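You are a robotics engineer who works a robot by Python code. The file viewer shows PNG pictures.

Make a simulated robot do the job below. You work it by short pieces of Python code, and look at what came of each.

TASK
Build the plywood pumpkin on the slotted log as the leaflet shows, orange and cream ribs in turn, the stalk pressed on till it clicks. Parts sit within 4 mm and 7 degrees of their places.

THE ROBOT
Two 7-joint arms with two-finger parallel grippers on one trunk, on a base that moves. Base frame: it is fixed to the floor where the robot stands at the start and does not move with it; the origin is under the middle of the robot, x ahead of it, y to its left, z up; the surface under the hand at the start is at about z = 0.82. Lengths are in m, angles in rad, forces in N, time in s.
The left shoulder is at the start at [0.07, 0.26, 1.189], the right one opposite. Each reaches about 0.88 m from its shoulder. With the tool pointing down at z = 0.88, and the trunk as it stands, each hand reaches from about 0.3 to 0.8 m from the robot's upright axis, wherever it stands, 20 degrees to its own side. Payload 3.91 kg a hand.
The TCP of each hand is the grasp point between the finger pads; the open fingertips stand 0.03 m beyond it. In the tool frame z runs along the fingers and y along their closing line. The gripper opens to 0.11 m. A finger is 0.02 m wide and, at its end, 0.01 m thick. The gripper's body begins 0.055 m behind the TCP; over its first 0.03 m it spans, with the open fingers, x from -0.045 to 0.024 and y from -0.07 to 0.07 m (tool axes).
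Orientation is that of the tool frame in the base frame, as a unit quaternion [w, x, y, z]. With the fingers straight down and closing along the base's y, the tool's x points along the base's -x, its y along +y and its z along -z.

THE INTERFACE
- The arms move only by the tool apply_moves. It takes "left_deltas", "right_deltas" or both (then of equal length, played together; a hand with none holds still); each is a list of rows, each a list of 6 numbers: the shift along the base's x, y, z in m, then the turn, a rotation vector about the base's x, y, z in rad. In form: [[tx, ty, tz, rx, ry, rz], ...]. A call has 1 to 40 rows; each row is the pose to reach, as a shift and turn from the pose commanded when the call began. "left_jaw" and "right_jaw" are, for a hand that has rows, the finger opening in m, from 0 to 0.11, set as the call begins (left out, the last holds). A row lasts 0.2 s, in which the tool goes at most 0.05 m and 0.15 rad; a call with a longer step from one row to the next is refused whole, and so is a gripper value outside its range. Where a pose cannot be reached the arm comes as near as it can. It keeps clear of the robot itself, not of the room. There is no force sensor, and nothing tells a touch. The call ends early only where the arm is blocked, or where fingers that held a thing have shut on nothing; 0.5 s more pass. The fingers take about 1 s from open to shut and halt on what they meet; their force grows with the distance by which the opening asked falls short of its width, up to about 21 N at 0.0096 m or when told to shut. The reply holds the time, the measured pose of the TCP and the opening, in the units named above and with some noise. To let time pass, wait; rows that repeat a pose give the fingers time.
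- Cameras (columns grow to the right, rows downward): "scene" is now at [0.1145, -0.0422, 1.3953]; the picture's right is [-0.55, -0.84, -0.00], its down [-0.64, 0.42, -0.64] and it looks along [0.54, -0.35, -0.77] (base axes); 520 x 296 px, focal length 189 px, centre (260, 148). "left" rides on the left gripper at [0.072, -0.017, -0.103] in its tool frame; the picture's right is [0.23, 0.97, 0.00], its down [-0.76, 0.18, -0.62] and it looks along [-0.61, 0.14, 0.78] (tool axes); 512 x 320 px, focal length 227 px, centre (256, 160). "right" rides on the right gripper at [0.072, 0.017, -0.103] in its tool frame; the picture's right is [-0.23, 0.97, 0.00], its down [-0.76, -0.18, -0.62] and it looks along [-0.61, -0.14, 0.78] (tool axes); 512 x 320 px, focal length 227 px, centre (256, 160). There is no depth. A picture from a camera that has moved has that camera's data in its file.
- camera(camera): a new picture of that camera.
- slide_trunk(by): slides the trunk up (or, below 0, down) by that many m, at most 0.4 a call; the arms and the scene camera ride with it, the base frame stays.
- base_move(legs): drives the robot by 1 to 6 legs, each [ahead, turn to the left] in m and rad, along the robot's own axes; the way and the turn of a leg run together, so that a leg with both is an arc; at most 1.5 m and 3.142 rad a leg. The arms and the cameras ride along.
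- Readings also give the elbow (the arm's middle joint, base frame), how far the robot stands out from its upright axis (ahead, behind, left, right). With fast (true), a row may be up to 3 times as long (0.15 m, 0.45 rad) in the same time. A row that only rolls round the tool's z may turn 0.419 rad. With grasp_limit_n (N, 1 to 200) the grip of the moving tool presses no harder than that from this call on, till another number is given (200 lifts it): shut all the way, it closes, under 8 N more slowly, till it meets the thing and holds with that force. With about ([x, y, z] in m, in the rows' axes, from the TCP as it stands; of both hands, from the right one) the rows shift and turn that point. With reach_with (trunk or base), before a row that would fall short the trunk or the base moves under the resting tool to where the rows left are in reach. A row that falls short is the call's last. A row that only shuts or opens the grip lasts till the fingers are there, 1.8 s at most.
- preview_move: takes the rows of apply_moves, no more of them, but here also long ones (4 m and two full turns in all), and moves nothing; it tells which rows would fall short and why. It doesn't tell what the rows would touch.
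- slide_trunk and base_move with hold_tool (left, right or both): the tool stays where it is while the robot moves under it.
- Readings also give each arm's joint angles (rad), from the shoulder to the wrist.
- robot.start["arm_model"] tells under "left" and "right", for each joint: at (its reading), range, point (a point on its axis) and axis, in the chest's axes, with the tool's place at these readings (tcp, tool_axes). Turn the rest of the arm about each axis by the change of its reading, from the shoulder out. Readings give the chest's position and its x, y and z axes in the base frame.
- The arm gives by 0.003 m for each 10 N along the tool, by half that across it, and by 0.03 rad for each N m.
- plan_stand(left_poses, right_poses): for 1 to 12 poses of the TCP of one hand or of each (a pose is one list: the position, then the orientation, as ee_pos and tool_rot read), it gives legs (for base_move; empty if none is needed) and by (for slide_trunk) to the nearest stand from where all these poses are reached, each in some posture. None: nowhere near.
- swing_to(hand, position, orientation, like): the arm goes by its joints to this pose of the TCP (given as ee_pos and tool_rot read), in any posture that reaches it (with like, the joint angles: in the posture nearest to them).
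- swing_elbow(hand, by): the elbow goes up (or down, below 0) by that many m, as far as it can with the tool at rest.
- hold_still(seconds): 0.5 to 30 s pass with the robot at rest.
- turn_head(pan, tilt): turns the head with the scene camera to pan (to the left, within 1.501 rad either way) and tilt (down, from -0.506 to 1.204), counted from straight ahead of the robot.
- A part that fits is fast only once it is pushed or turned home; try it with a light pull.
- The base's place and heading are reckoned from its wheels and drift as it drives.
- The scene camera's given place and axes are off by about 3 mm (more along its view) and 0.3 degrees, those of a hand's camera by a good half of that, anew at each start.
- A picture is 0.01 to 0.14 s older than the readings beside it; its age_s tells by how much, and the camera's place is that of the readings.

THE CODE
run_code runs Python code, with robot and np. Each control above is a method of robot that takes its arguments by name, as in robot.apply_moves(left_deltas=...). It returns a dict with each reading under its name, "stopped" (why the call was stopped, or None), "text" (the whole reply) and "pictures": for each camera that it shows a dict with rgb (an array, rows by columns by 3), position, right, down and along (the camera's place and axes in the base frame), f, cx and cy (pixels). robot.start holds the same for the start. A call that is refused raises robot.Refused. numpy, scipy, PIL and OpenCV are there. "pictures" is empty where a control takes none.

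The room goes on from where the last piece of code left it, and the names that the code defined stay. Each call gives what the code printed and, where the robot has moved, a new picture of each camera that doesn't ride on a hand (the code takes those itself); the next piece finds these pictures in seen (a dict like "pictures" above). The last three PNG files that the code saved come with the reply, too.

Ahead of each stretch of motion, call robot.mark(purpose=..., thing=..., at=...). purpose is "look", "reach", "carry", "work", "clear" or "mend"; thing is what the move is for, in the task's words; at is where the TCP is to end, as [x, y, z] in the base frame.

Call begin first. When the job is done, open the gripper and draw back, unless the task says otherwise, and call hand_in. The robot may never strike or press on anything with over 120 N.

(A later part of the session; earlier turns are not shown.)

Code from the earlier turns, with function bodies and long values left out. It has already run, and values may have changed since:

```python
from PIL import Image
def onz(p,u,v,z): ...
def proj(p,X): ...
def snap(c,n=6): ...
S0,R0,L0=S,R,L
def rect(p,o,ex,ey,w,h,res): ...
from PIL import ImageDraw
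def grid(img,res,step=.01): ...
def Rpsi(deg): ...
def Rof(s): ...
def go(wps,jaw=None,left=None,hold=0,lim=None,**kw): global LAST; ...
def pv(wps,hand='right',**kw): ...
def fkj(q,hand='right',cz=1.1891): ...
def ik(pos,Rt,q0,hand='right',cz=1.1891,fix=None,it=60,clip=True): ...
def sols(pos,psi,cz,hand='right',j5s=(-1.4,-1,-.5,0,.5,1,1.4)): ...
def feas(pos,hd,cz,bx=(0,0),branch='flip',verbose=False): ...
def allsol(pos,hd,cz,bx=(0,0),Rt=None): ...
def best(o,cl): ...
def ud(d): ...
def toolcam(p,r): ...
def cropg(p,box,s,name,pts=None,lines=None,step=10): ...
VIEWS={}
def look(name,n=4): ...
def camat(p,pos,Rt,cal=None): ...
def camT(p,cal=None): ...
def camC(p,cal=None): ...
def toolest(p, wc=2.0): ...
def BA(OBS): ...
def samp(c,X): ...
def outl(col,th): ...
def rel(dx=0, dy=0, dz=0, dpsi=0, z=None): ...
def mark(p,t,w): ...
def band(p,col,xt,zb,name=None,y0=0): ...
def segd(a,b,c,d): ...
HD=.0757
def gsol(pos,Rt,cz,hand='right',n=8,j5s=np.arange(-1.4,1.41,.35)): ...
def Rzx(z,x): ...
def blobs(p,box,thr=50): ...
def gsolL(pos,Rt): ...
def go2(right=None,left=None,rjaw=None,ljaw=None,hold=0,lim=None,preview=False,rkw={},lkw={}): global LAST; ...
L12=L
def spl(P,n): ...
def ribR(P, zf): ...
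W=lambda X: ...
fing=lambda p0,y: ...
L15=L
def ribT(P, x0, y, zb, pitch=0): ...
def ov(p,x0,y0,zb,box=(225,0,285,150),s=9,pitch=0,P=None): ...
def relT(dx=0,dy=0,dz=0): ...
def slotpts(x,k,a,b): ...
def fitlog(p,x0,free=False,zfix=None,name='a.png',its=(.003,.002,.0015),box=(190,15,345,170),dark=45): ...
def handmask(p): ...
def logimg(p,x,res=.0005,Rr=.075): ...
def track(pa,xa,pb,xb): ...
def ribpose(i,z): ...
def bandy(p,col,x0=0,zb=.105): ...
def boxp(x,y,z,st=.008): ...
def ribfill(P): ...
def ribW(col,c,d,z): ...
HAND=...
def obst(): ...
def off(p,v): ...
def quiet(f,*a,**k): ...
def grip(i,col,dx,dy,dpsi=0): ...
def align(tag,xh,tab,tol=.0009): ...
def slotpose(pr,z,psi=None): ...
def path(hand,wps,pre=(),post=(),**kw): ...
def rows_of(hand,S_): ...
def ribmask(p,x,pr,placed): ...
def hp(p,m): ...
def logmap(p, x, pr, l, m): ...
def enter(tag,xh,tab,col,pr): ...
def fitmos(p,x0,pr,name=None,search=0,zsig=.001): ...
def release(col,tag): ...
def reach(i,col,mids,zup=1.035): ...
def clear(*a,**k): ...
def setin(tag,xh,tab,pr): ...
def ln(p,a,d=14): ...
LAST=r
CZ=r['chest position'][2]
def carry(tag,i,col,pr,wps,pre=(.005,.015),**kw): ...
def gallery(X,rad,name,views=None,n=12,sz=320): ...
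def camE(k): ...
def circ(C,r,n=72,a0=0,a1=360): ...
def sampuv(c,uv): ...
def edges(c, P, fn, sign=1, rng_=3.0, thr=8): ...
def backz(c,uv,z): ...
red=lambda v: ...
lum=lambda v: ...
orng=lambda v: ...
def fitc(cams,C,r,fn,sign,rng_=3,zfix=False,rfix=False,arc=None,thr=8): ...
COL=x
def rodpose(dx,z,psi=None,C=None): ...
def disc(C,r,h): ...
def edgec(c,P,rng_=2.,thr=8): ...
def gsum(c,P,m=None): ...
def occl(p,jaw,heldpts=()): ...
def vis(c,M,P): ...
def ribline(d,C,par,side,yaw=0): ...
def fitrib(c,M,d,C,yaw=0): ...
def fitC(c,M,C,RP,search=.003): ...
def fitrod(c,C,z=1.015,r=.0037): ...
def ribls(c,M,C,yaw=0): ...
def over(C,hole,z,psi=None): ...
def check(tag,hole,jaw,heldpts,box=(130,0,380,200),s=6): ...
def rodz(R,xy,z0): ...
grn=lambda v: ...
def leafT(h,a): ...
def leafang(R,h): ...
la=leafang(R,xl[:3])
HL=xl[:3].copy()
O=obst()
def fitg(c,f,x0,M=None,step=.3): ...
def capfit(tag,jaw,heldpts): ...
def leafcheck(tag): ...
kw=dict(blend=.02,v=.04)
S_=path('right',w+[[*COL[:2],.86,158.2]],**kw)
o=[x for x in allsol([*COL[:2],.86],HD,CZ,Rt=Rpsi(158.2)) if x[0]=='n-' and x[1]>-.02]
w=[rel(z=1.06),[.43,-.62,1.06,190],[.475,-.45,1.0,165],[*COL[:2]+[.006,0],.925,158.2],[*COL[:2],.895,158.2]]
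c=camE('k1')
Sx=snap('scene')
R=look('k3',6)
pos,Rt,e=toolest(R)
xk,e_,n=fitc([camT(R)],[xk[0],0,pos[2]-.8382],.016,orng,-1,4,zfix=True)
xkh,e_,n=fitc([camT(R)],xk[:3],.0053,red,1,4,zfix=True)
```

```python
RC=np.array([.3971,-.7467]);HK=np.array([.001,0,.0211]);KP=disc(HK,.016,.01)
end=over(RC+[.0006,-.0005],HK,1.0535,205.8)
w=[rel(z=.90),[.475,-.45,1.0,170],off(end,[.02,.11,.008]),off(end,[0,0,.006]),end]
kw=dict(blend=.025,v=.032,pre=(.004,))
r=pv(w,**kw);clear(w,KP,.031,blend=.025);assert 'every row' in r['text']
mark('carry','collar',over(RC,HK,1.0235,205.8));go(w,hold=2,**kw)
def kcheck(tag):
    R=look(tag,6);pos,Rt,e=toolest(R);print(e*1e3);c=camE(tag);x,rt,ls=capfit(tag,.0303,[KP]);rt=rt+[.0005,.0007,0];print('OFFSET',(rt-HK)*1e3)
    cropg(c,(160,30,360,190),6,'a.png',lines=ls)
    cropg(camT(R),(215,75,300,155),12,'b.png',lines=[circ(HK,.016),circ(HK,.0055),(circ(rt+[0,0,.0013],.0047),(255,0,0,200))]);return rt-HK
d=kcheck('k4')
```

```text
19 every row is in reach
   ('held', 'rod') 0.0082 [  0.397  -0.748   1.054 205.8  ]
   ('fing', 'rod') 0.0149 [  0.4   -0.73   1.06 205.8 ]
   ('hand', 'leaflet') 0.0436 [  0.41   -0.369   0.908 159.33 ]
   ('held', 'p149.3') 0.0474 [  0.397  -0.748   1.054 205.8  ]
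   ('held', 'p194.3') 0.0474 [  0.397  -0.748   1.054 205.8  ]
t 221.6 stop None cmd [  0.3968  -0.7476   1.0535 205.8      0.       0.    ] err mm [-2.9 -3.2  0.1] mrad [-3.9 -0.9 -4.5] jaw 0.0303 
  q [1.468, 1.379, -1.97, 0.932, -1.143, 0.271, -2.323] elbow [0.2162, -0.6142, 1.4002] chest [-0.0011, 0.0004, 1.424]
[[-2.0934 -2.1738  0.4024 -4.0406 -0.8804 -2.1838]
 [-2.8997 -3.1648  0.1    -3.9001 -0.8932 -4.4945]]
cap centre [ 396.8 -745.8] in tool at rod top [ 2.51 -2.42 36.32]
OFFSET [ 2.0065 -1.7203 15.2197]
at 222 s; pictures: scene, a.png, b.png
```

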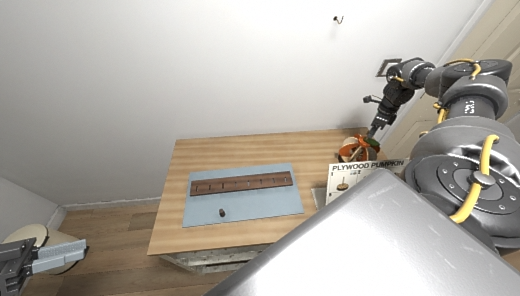

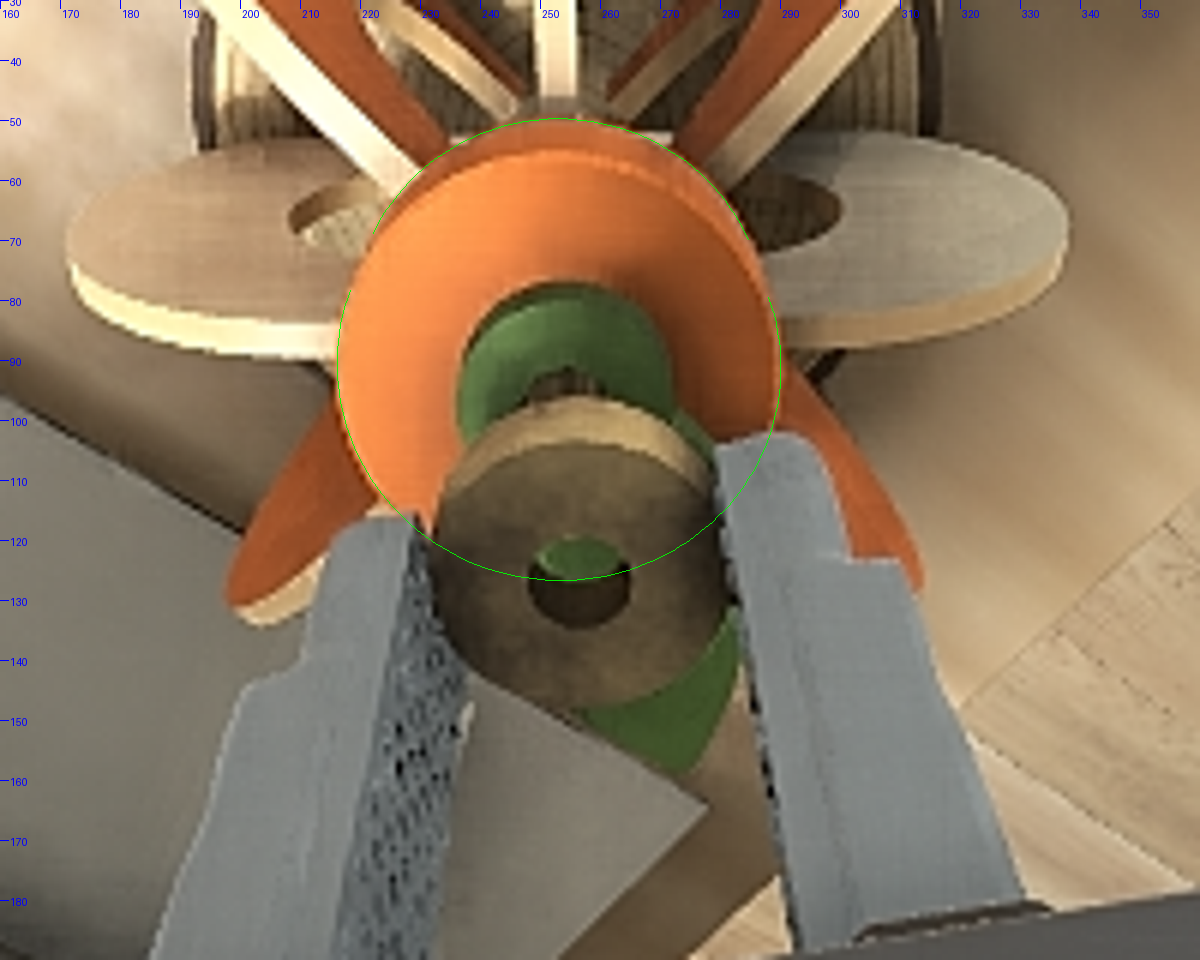

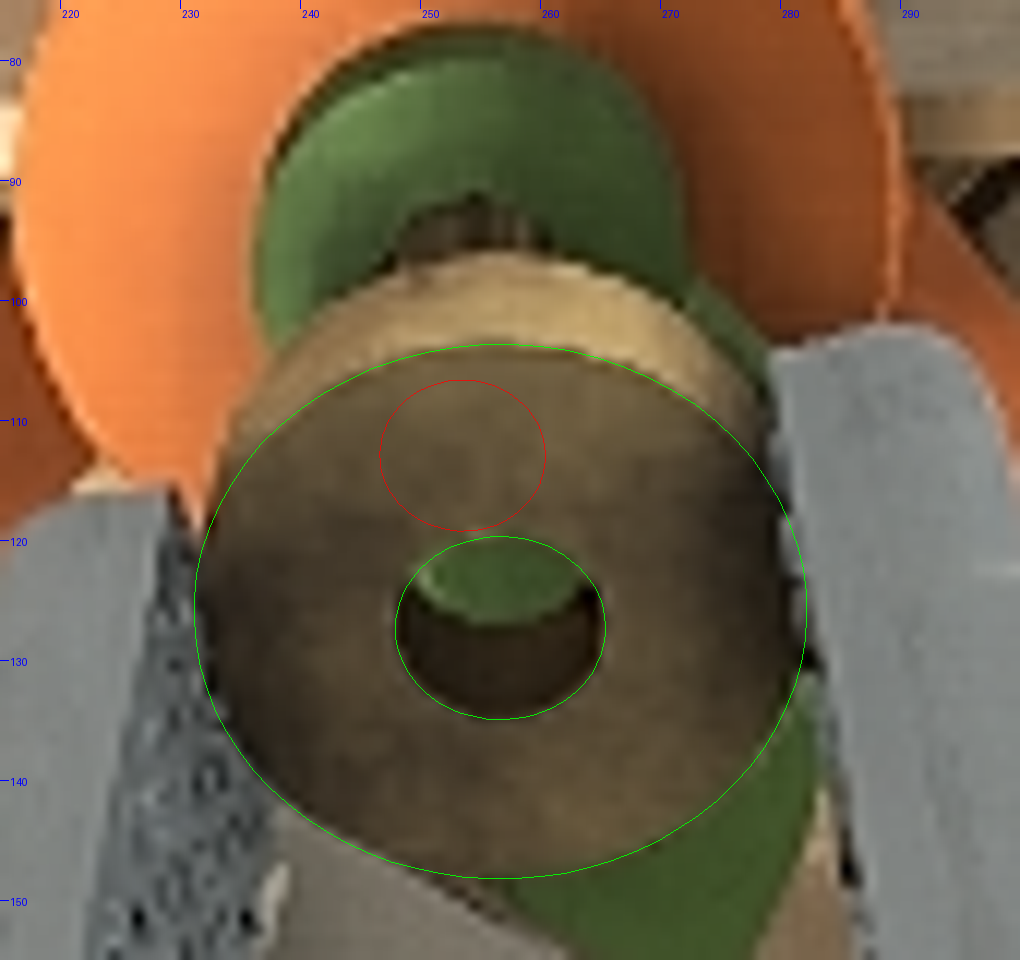

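```python
go([rel(.0006,-.0011,-.003)],hold=1);d=kcheck('k5')
```

```text
t 222.2 stop None cmd [  0.3969  -0.7464   1.0505 205.8      0.       0.    ] err mm [-2.3 -1.  -1.3] mrad [-3.9 -0.9 -4.5] jaw 0.0303 
  q [1.459, 1.379, -1.967, 0.948, -1.133, 0.267, -2.309] elbow [0.2151, -0.6131, 1.3995] chest [-0.0011, 0.0004, 1.424]
[[-1.4218 -0.7633 -0.001  -2.5271 -1.9674 -0.8941]
 [-2.2611 -1.0163 -1.3    -3.9001 -0.8932 -4.4945]]
cap centre [ 396.7 -746.7] in tool at rod top [ 0.7   0.14 32.88]
OFFSET [ 0.1969  0.8418 11.775 ]
at 222 s; pictures: scene, a.png, b.png
```

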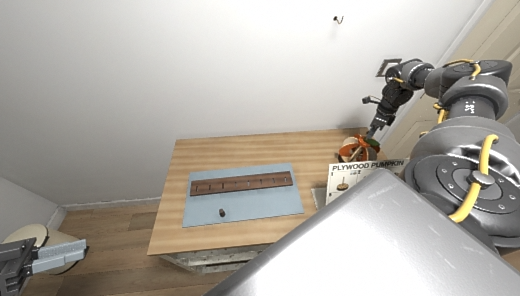

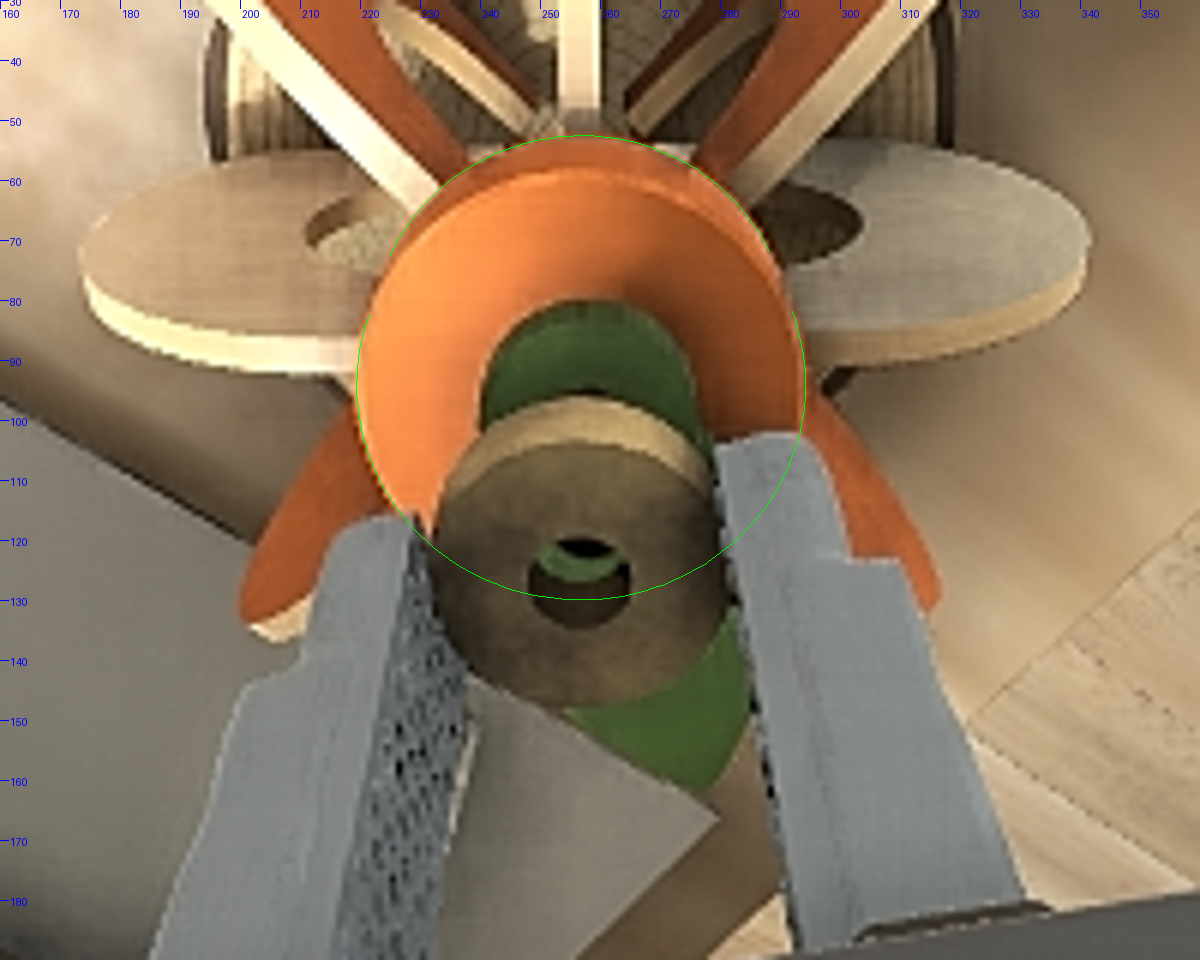

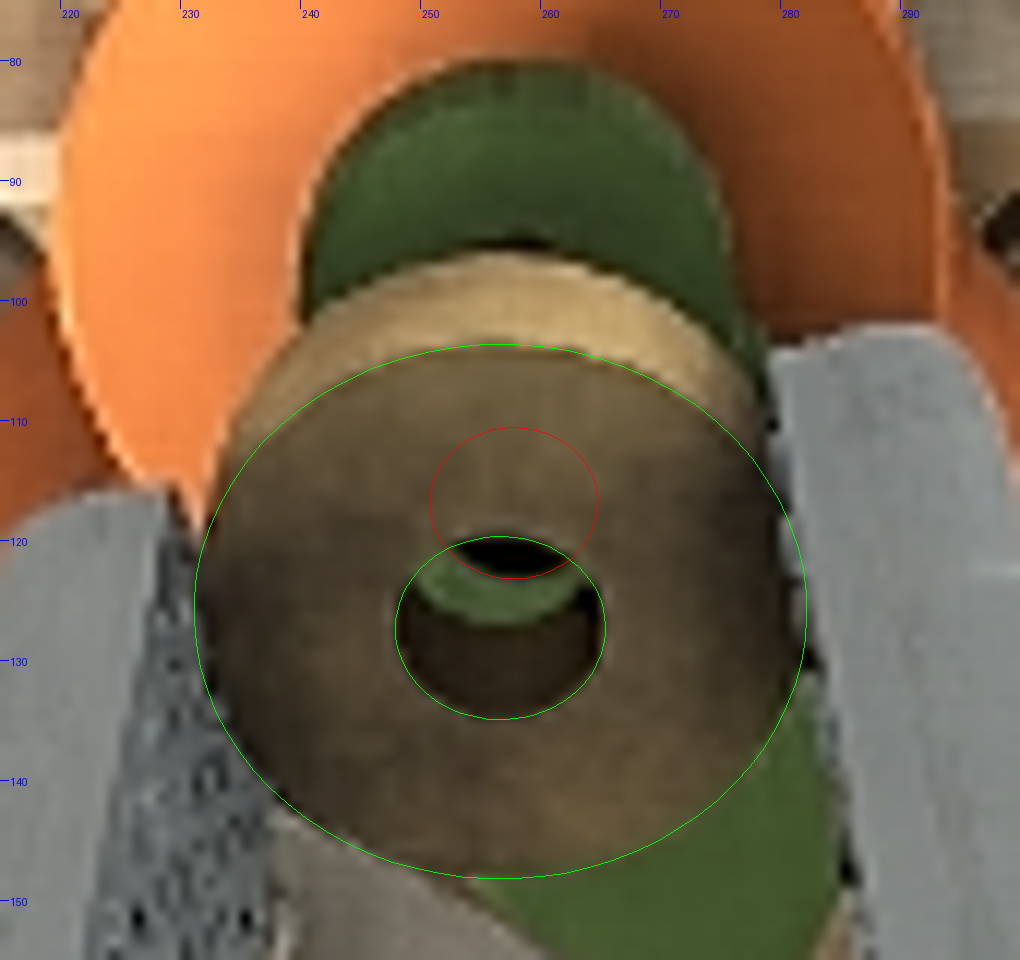

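```python
go([rel(-.0003,.0006,-.001),rel(-.0004,.0007,z=1.041)],v=.005,blend=.001);d=kcheck('k6')
```

```text
t 223.3 stop None cmd [  0.3968  -0.7472   1.041  205.8      0.       0.    ] err mm [-1.6  0.2 -1.3] mrad [-3.9 -0.9 -4.5] jaw 0.0303 
  q [1.422, 1.365, -1.972, 0.93, -1.096, 0.288, -2.299] elbow [0.2215, -0.6098, 1.3949] chest [-0.0011, 0.0004, 1.424]
[[-0.9555 -0.3506  0.29   -2.886  -2.173  -1.5209]
 [-1.6057  0.1881 -1.3    -3.9001 -0.8932 -4.4945]]
cap centre [ 396.6 -746.4] in tool at rod top [ 0.71 -0.58 23.45]
OFFSET [0.2128 0.1151 2.3464]
at 223 s; pictures: scene, a.png, b.png
```

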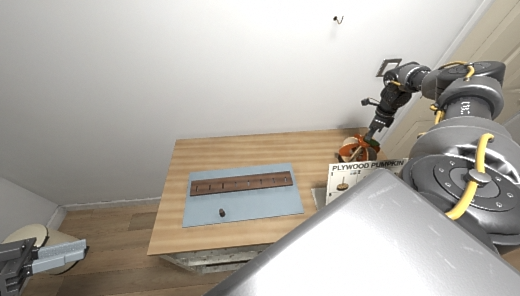

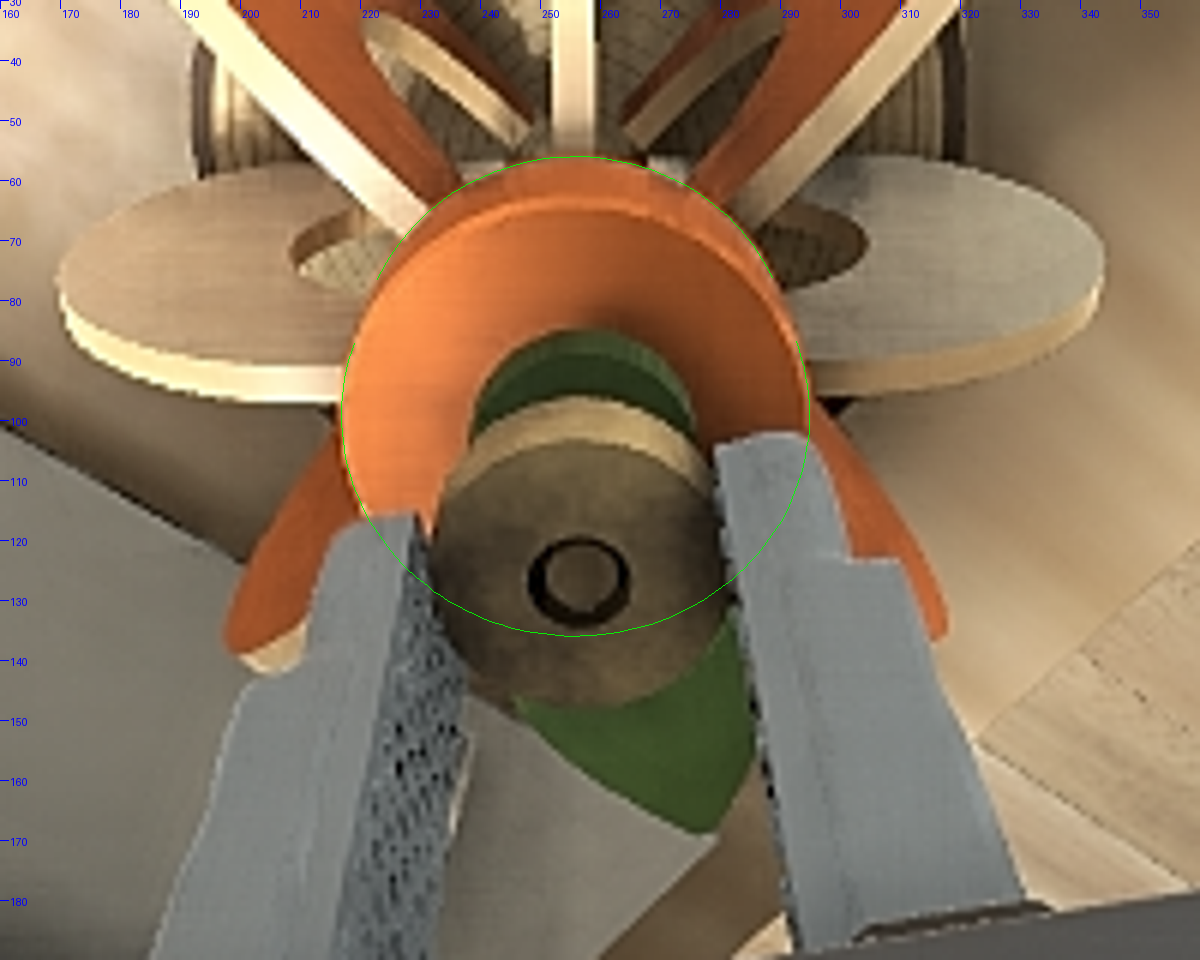

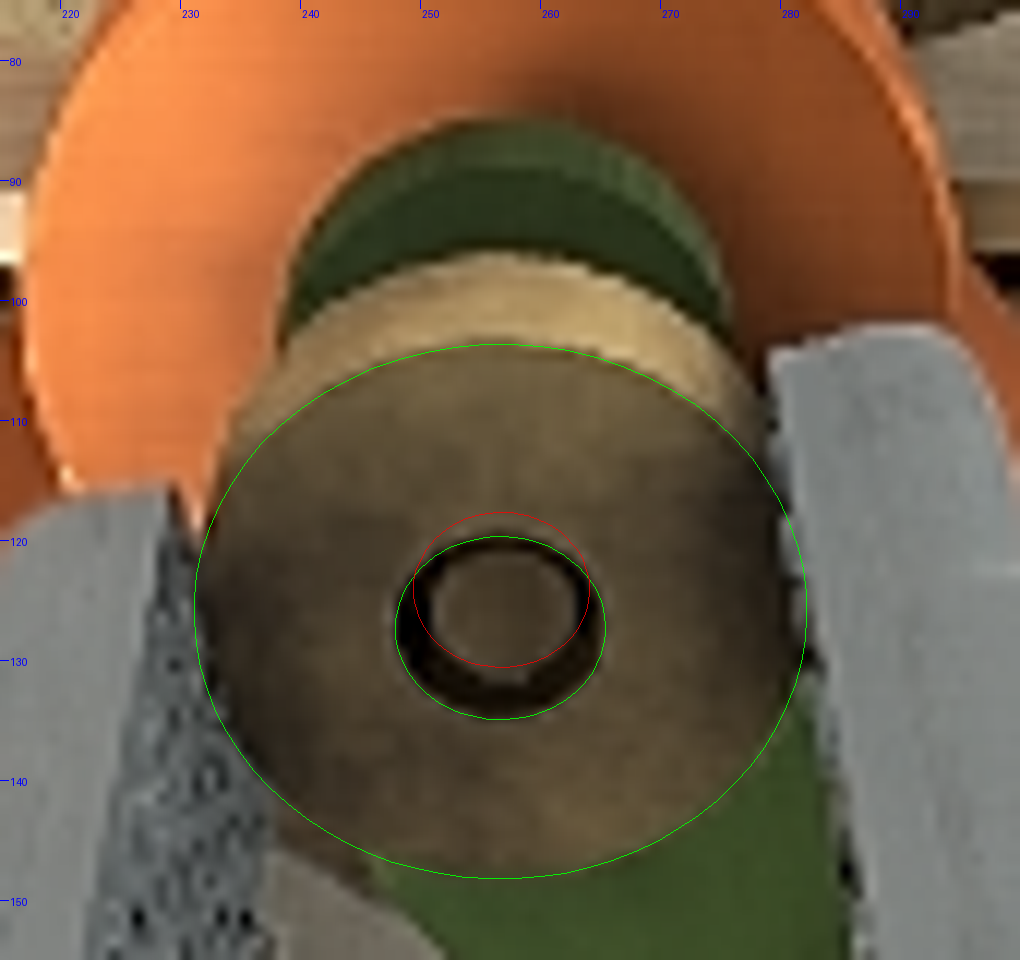

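```python
go([rel(-.0002,0,z=1.0232)],v=.008,post=(.0015,))
R=look('k7');print(toolest(R)[2]*1e3);i1=cropg(camT(R),(190,50,330,190),5,None,lines=[circ(HK,.016)])
assert LAST['right_ee_pos'][2]<1.027
mark('clear','collar',rel(z=1.06));go([rel(z=1.0245)],jaw=.044)
R=look('k8');i2=cropg(camT(R),(190,50,330,190),5,None,lines=[circ(HK,.016)]);Image.fromarray(np.hstack([i1,i2])).save('a.png')
ST=np.array([.4546,-.0405]);ims=[]
cams={k:camE(k) for k in VIEWS if 'cmd' in VIEWS[k] and 'rd' in VIEWS[k]};cams.update(S0=S0,Sx=Sx,L12=L12,L15=L15,Lnow=snap('left'),L0=L0)
for k,c in cams.items():
    X=np.r_[ST,.875];d=(X-c['position'])@c['along'];u,v=proj(c,X)
    if d<.03 or not(5<u<507 and 5<v<(225-.14*u if k[0]!='S' else 290)):continue
    h=X-c['position'];a=np.degrees(np.arctan2(h[1],h[0]));ex_=ud(a-90)
    im=Image.fromarray(grid(rect(c,np.r_[ST,.895]-.025*ex_,ex_,[0,0,-1],.05,.09,.00025),.00025));ImageDraw.Draw(im).text((2,2),f'{k} d{d:.2f} az{a:.0f} el{np.degrees(np.arctan2(-h[2],np.hypot(*h[:2]))):.0f}',fill=(255,0,0));ims.append(np.array(im))
print(len(ims));ims=(ims+[ims[0]*0]*16)[:16];Image.fromarray(np.vstack([np.hstack(ims[:8]),np.hstack(ims[8:])])).save('b.png')
```

```text
t 224.6 stop None cmd [  0.3966  -0.7473   1.0232 205.8      0.       0.    ] err mm [-1.1 -0.1  0.7] mrad [-3.9 -0.9 -4.5] jaw 0.0303 
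  q [1.365, 1.347, -1.974, 0.916, -1.04, 0.312, -2.278] elbow [0.2242, -0.6082, 1.3891] chest [-0.0009, 0.0005, 1.424]
[[-2.1061  0.5924  0.9889 -3.4916 -0.9422 -1.7685]
 [-1.1256 -0.1249  0.7    -3.9001 -0.8932 -4.4945]]
t 225.3 stop None cmd [  0.3966  -0.7473   1.0245 205.8      0.       0.    ] err mm [-1.3  1.  -0.1] mrad [-3.9 -0.9 -4.5] jaw 0.0447 
  q [1.368, 1.349, -1.974, 0.92, -1.044, 0.309, -2.276] elbow [0.2227, -0.6075, 1.3885] chest [-0.0009, 0.0005, 1.424]
9
at 225 s; pictures: scene, a.png, b.png
```

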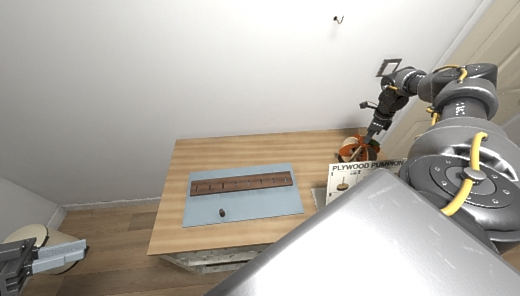

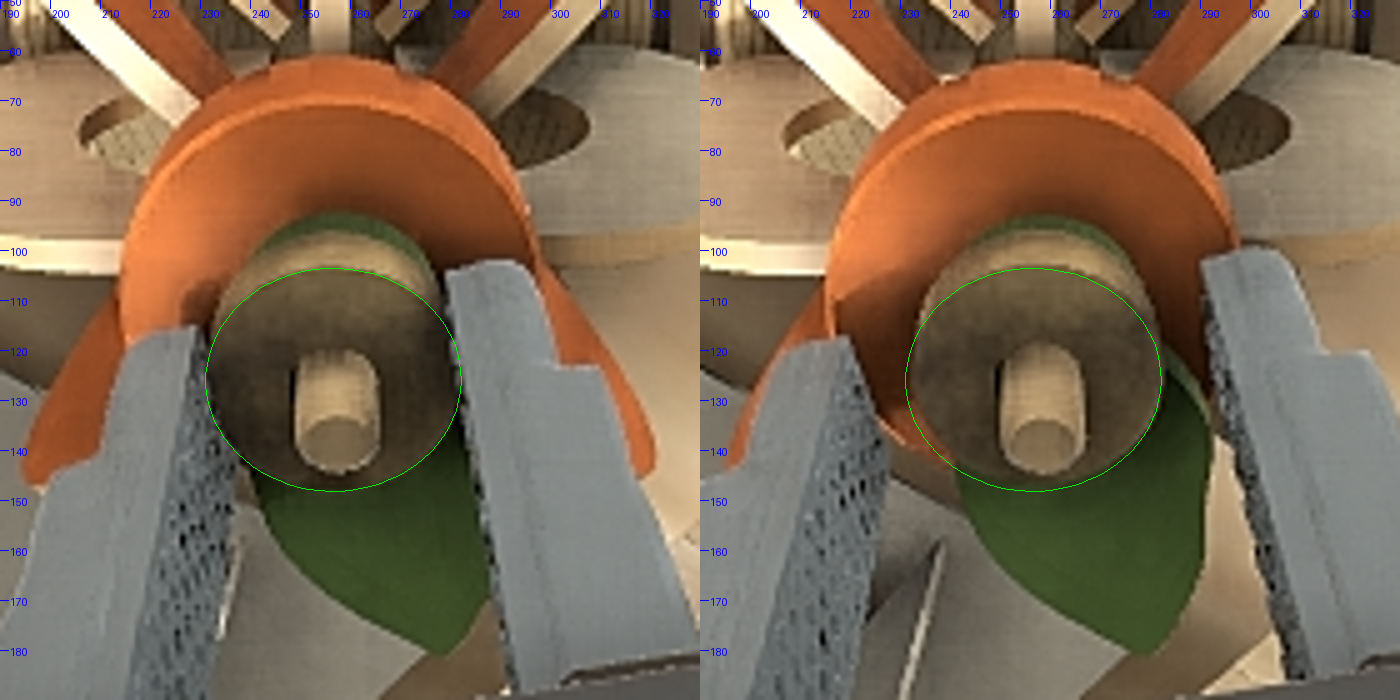

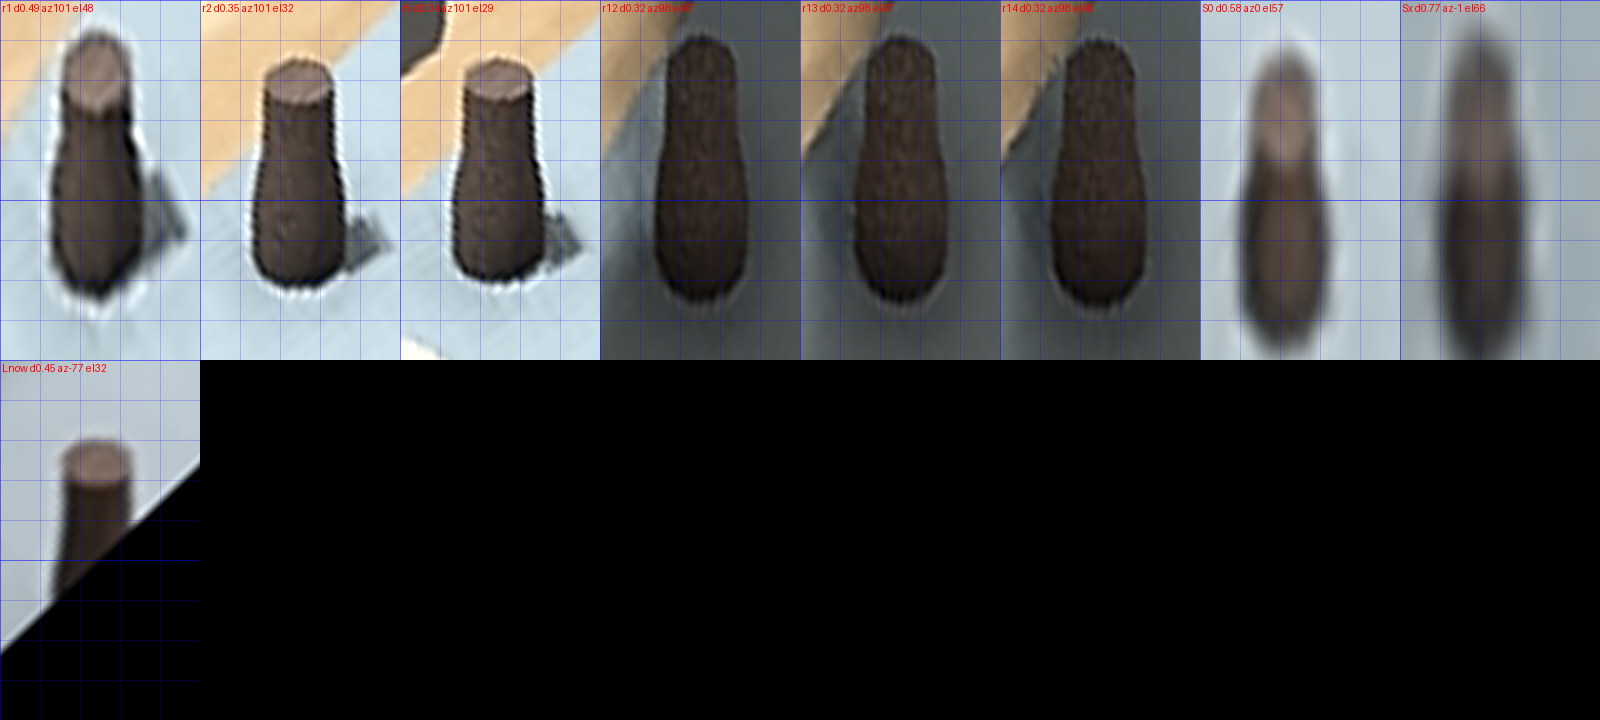

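```python
w=[rel(z=1.06),[.43,-.62,1.06,205.8],[.47,-.42,1.03,205.8],[*ST,.945,205.8],[*ST,.905,205.8]]
kw=dict(blend=.022,v=.042)
r=pv(w+[[*ST,.8635,205.8]],**kw);clear(w,None,.044,blend=.022);assert 'every row' in r['text']
mark('reach','stalk',[*ST,.8635]);go(w,hold=1,**kw)
R=look('m1',6);pos,Rt,e=toolest(R,.5);c=camat(R,pos,Rt);print(e*1e3)
def stalkpts(b,up=1):return np.vstack([circ(np.asarray(b)+[0,0,up*h],r,48) for h,r in((0,.0118),(.016,.0118),(.03,.009),(.046,.0086))])
cropg(c,(180,50,340,190),7,'a.png',lines=list(stalkpts(np.r_[ST,.8285]).reshape(4,-1,3)))
```

```text
22 every row is in reach
   ('fing', 'rod') 0.0165 [  0.403  -0.725   1.06  205.8  ]
   ('fing', 'p104.3') 0.0231 [  0.397  -0.747   1.028 205.8  ]
   ('fing', 'p284.3') 0.0232 [  0.397  -0.747   1.028 205.8  ]
   ('fing', 'p149.3') 0.0234 [  0.397  -0.747   1.028 205.8  ]
   ('fing', 'p329.3') 0.0237 [  0.397  -0.747   1.028 205.8  ]
t 230.2 stop None cmd [  0.4546  -0.0405   0.905  205.8      0.       0.    ] err mm [-0.6  2.7  1.8] mrad [-5.9 -1.3 -4.5] jaw 0.0447 
  q [1.161, 0.141, -1.859, 1.422, -1.171, -0.354, -0.672] elbow [0.4362, -0.2512, 1.2633] chest [-0.0003, 0.0001, 1.4249]
[[ 0.7244  1.6962  2.1483 -4.5516 -3.1283 -2.9905]
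 [-0.6     2.7     1.8    -5.8501 -1.3399 -4.4945]]
at 230 s; pictures: scene, a.png
```

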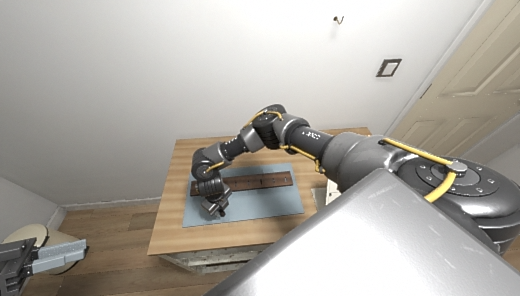

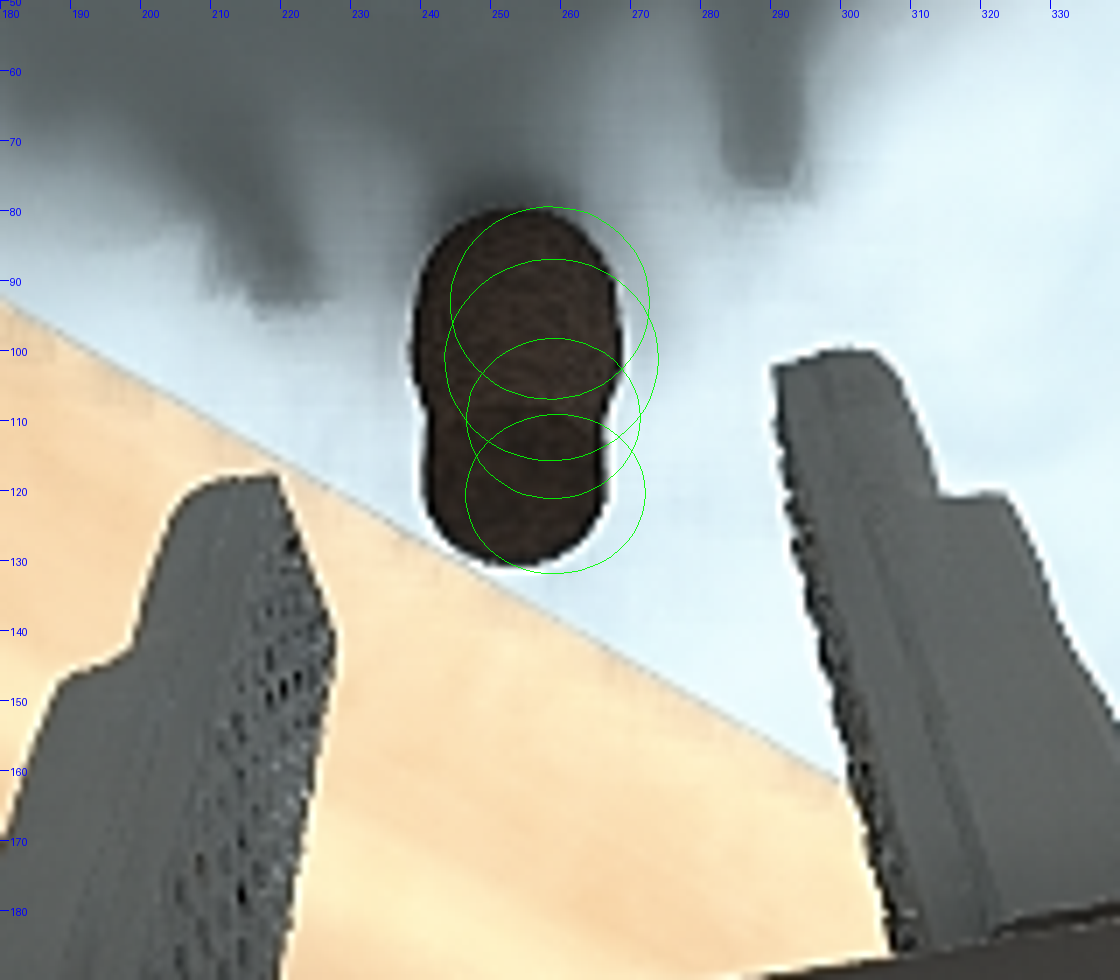

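```python
def stalkls(c,x,up=1):
    d=c['position'][:2]-x[:2];b=np.degrees(np.arctan2(d[1],d[0]));B=np.array(x[:3])
    return [circ(B,.0116,40,b-75,b+75),circ(B+[0,0,up*SH],.0087,40,b+90,b+270)]
SH=.045
x0=onz(c,253.6,93.2,.8285)
xs=fitg(c,lambda x:stalkls(c,np.r_[x,.8285]),x0[:2]);print(xs)
for k in('r2','r12','g1b'):print(k,fitg(camE(k),lambda x:stalkls(camE(k),np.r_[x,.8285])[:1 if k=='g1b' else 2],xs))
go([[*xs,.893,205.8],[*xs,.8630,205.8]],v=.015,blend=.005,post=(.0015,))
R=look('m2',6);pos,Rt,e=toolest(R);print(e*1e3);cT=camT(R);zb=pos[2]-.8285
xt=fitg(cT,lambda x:stalkls(cT,np.r_[x,zb],-1),[0,0]);print(xt*1e3,zb)
cropg(cT,(200,70,320,190),8,'a.png',lines=stalkls(cT,np.r_[xt,zb],-1))
```

```text
[ 0.4539 -0.0366]
r2 [ 0.4535 -0.0373]
r12 [ 0.4542 -0.0364]
g1b [ 0.4531 -0.0353]
t 231.7 stop None cmd [  0.4539  -0.0366   0.863  205.8      0.       0.    ] err mm [-0.6  0.1 -0.6] mrad [-3.9 -0.9 -4.5] jaw 0.0447 
  q [1.091, 0.106, -1.897, 1.283, -1.077, -0.356, -0.777] elbow [0.4236, -0.2407, 1.2406] chest [-0.0002, -0.0003, 1.4249]
[[-0.0437 -1.166   0.5457 -4.8013 -1.8399 -2.2789]
 [-0.647   0.1146 -0.6    -3.9001 -0.8932 -4.4945]]
[ 0.7679 -0.2945] 0.03448641476293446
at 232 s; pictures: scene, a.png
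```

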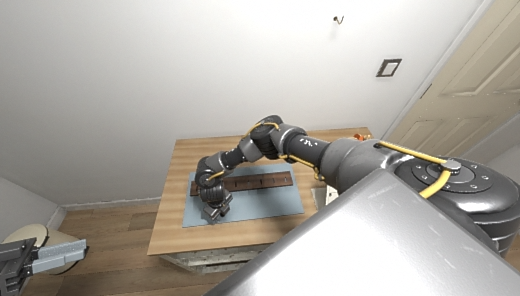

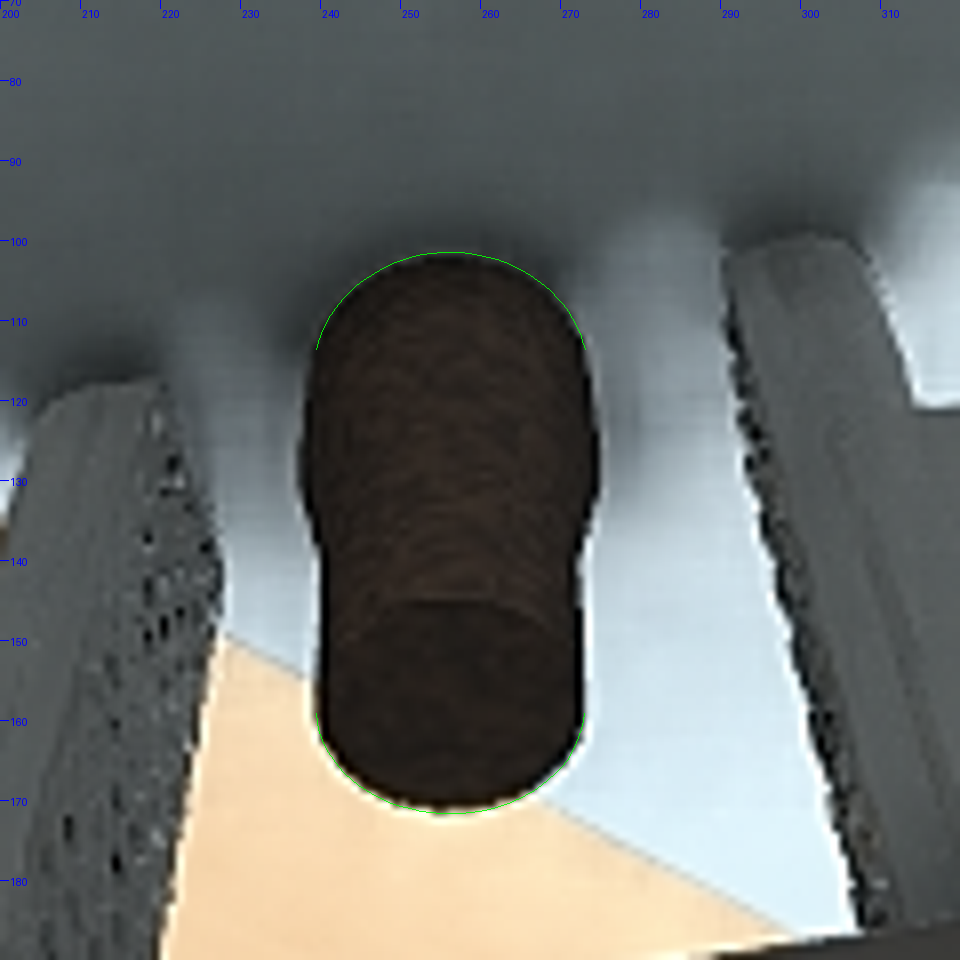

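```python
go([rel(0,-.0002)],jaw=0.0,hold=1)
R=look('m3',6);pos,Rt,e=toolest(R);print(e*1e3);cT=camT(R)
def stalkfit(R):
    cT=camT(R);o=[fitg(cT,lambda x:stalkls(cT,np.r_[x,zb],-1)[i:i+1],[.0005,0]) for i in(0,1)];print('stalk foot',np.round(o[0]*1e3,2),'top',np.round(o[1]*1e3,2));return o
stalkfit(VIEWS['m2']);o=stalkfit(R);HS=np.r_[o[0],zb]
cropg(cT,(200,70,320,190),8,'a.png',lines=stalkls(cT,HS,-1))
SP=stalkpts(HS,-1)
end=np.array([.3967,-.7471,1.0565,205.8,0,0])
w=[rel(z=.91),[.47,-.42,1.03,205.8],off(end,[.02,.11,.007]),off(end,[0,0,.005]),end]
kw=dict(blend=.025,v=.034,pre=(.004,))
r=pv(w,**kw);clear(w,SP,.023,blend=.025)
```

```text
t 232.7 stop None cmd [  0.4539  -0.0364   0.863  205.8      0.       0.    ] err mm [-0.4  0.3 -0.9] mrad [-3.9 -0.9 -4.5] jaw 0.0229 
  q [1.089, 0.106, -1.897, 1.279, -1.075, -0.356, -0.777] elbow [0.4236, -0.2407, 1.2406] chest [-0.0002, -0.0002, 1.4249]
[[ 0.3182 -0.9758  0.2681 -5.039  -1.584  -2.204 ]
 [-0.3599  0.3346 -0.9    -3.9001 -0.8932 -4.4945]]
stalk foot [ 0.53 -0.43] top [ 0.93 -0.25]
stalk foot [0.08 0.14] top [0.28 0.7 ]
26 every row is in reach
   ('held', 'rod') 0.0123 [  0.398  -0.738   1.061 205.8  ]
   ('fing', 'rod') 0.0159 [  0.397  -0.747   1.056 205.8  ]
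   ('held', 'p14.3') 0.047 [  0.397  -0.747   1.056 205.8  ]
   ('held', 'p329.3') 0.047 [  0.397  -0.747   1.056 205.8  ]
   ('held', 'p194.3') 0.047 [  0.397  -0.747   1.056 205.8  ]
at 233 s; pictures: scene, a.png
```

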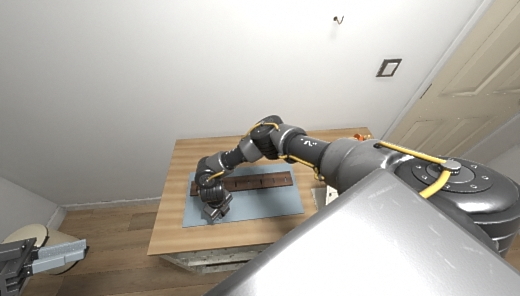

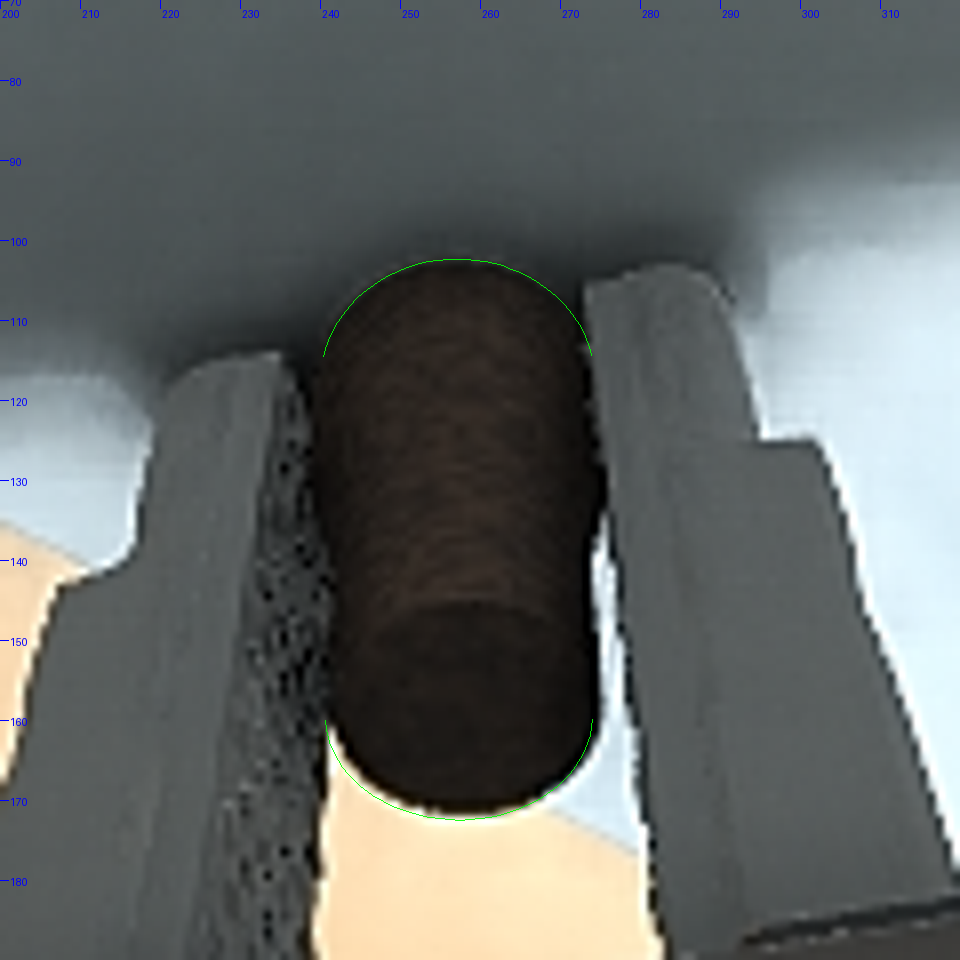

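```python
def colfit(tag,jaw,heldpts):
    R=VIEWS[tag];pos,Rt,e=toolest(R);c=camE(tag);M=occl(R,jaw,heldpts);d=c['position'][:2]-RC;b=np.degrees(np.arctan2(d[1],d[0]))
    f=lambda x:[circ([x[0],x[1],1.0025],.016,100),circ([x[0],x[1],.9925],.016,50,b-70,b+70)]
    x=fitg(c,f,RC,M);rt=Rt.T@(np.r_[x,1.0173]-pos);print('collar centre',np.round(x*1e3,1),'in tool at rod top',np.round(rt*1e3,2));return x,rt,f(x)
for k in('k6','k8'):
    pos,Rt,e=toolest(VIEWS[k]);_,a,_=capfit(k,.0447 if k=='k8' else .03,[KP]);xr=fitrod(camE(k),RC,1.0173);rr=Rt.T@(np.r_[xr[:2],1.0173]-pos);print(k,'rod',rr*1e3,xr*1e3)
_,b,_=colfit('k8',.0447,[]);DCAP=rr-a;DCOL=rr-b;print(DCAP*1e3,DCOL*1e3)
end=np.array([.3974,-.7467,1.0565,205.8,0,0])
w=[rel(z=.91),[.47,-.42,1.03,205.8],off(end,[.02,.11,.007]),off(end,[0,0,.005]),end]
mark('carry','stalk',[.3974,-.7467,1.037]);go(w,hold=2,**kw)
def scheck(tag):
    R=look(tag,6);pos,Rt,e=toolest(R);print(e*1e3);c=camE(tag);o=stalkfit(R)
    _,a,l1=capfit(tag,.023,[SP]);_,b,l2=colfit(tag,.023,[SP]);print('OFFSET by cap',(a+DCAP-np.r_[o[0],zb])*1e3,'by collar',(b+DCOL-np.r_[o[0],zb])*1e3)
    cropg(c,(180,35,335,190),7,'a.png',lines=l1+l2);return R
R=scheck('m4')
```

```text
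cap centre [ 396.6 -746.4] in tool at rod top [ 0.71 -0.58 23.45]
k6 rod [ 0.5339  0.07   23.4476] [ 396.6947 -747.0999    3.8692]
cap centre [ 396.8 -746.7] in tool at rod top [0.73 0.42 7.38]
k8 rod [0.8048 1.1195 7.3808] [ 397.2057 -747.3131    3.8862]
collar centre [ 397.1 -746.7] in tool at rod top [0.97 0.54 7.38]
[0.0726 0.7035 0.0014] [-0.1629  0.5768  0.0012]
t 238.5 stop None cmd [  0.3974  -0.7467   1.0565 205.8      0.       0.    ] err mm [-0.1  0.5 -0.1] mrad [ 0.   0.  -2.5] jaw 0.0229 
  q [1.452, 1.375, -1.936, 0.929, -1.164, 0.262, -2.332] elbow [0.2163, -0.611, 1.4037] chest [0.0, -0.0005, 1.4253]
[[ 0.0156  1.1134  1.6564 -0.1587  2.1197 -1.1233]
 [-0.1     0.5    -0.1     0.      0.     -2.5439]]
stalk foot [0.24 0.09] top [0.26 0.7 ]
cap centre [ 396.6 -746.5] in tool at rod top [-0.74 -0.1  39.59]
collar centre [ 396.8 -746.6] in tool at rod top [-0.63  0.08 39.59]
OFFSET by cap [-0.9085  0.5083  5.1045] by collar [-1.0347  0.5673  5.1042]
at 239 s; pictures: scene, a.png
```

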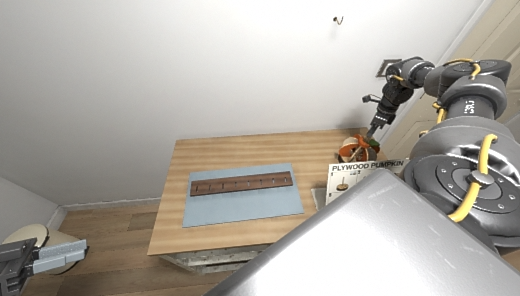

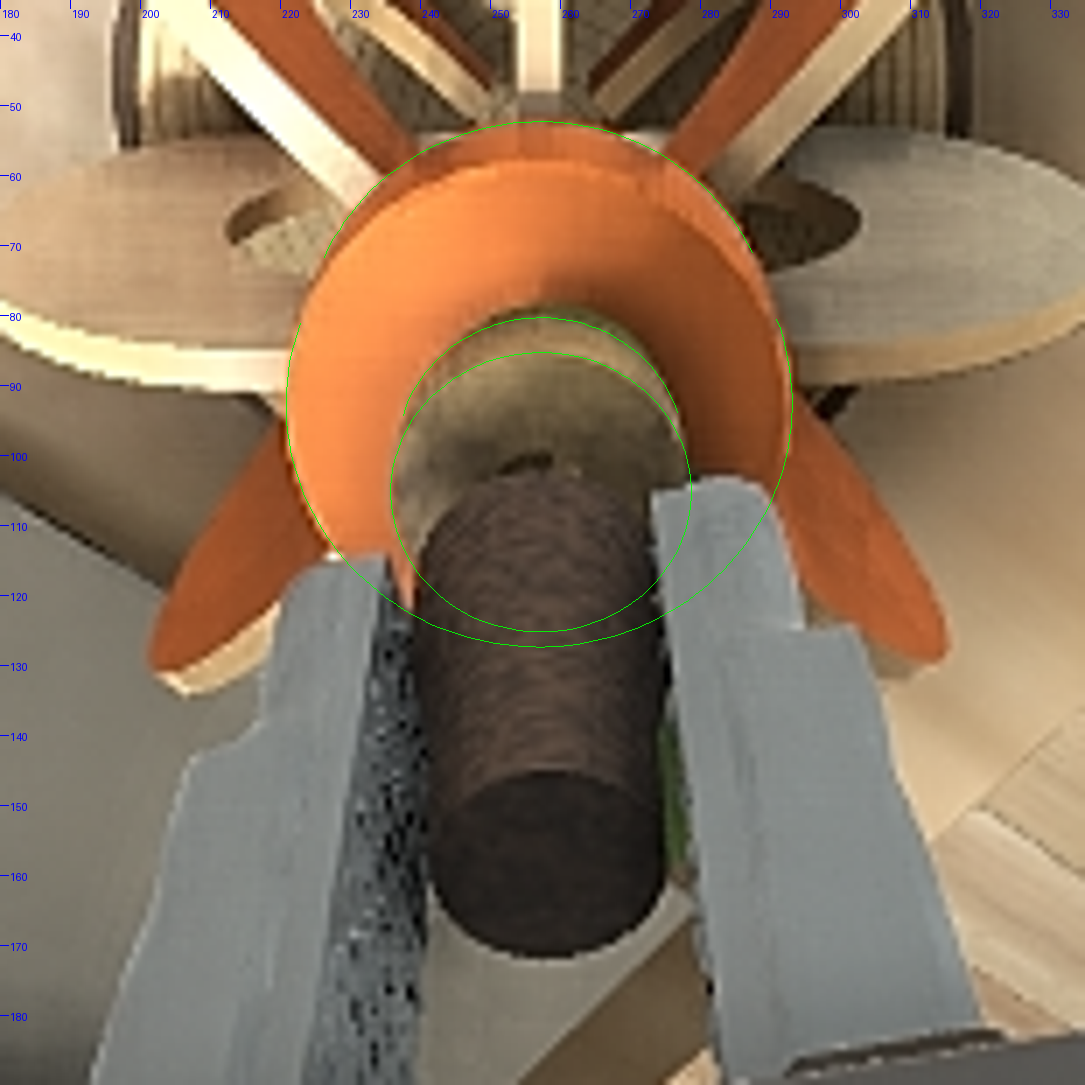

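```python
go([rel(-.0007,.0005,-.002),rel(-.0007,.0005,z=1.045)],v=.004,blend=.001);R=scheck('m5')
```

```text
t 240.0 stop None cmd [  0.397   -0.7475   1.045  205.8      0.       0.    ] err mm [-0.7  0.6  0.3] mrad [ 0.   0.  -2.5] jaw 0.0229 
  q [1.41, 1.363, -1.937, 0.92, -1.124, 0.281, -2.316] elbow [0.2184, -0.6105, 1.3989] chest [0.0001, -0.0008, 1.4253]
[[-0.456  -0.4662 -0.367   2.4612  1.0013 -1.0727]
 [-0.6874  0.5548  0.3     0.      0.     -2.5439]]
stalk foot [0.16 0.05] top [0.26 0.69]
cap centre [ 396.4 -747.4] in tool at rod top [-0.27 -0.19 27.68]
collar centre [ 396.5 -747.3] in tool at rod top [-0.13 -0.15 27.68]
OFFSET by cap [-0.3576  0.4623 -6.8016] by collar [-0.4551  0.3753 -6.8018]
at 240 s; pictures: scene, a.png
```

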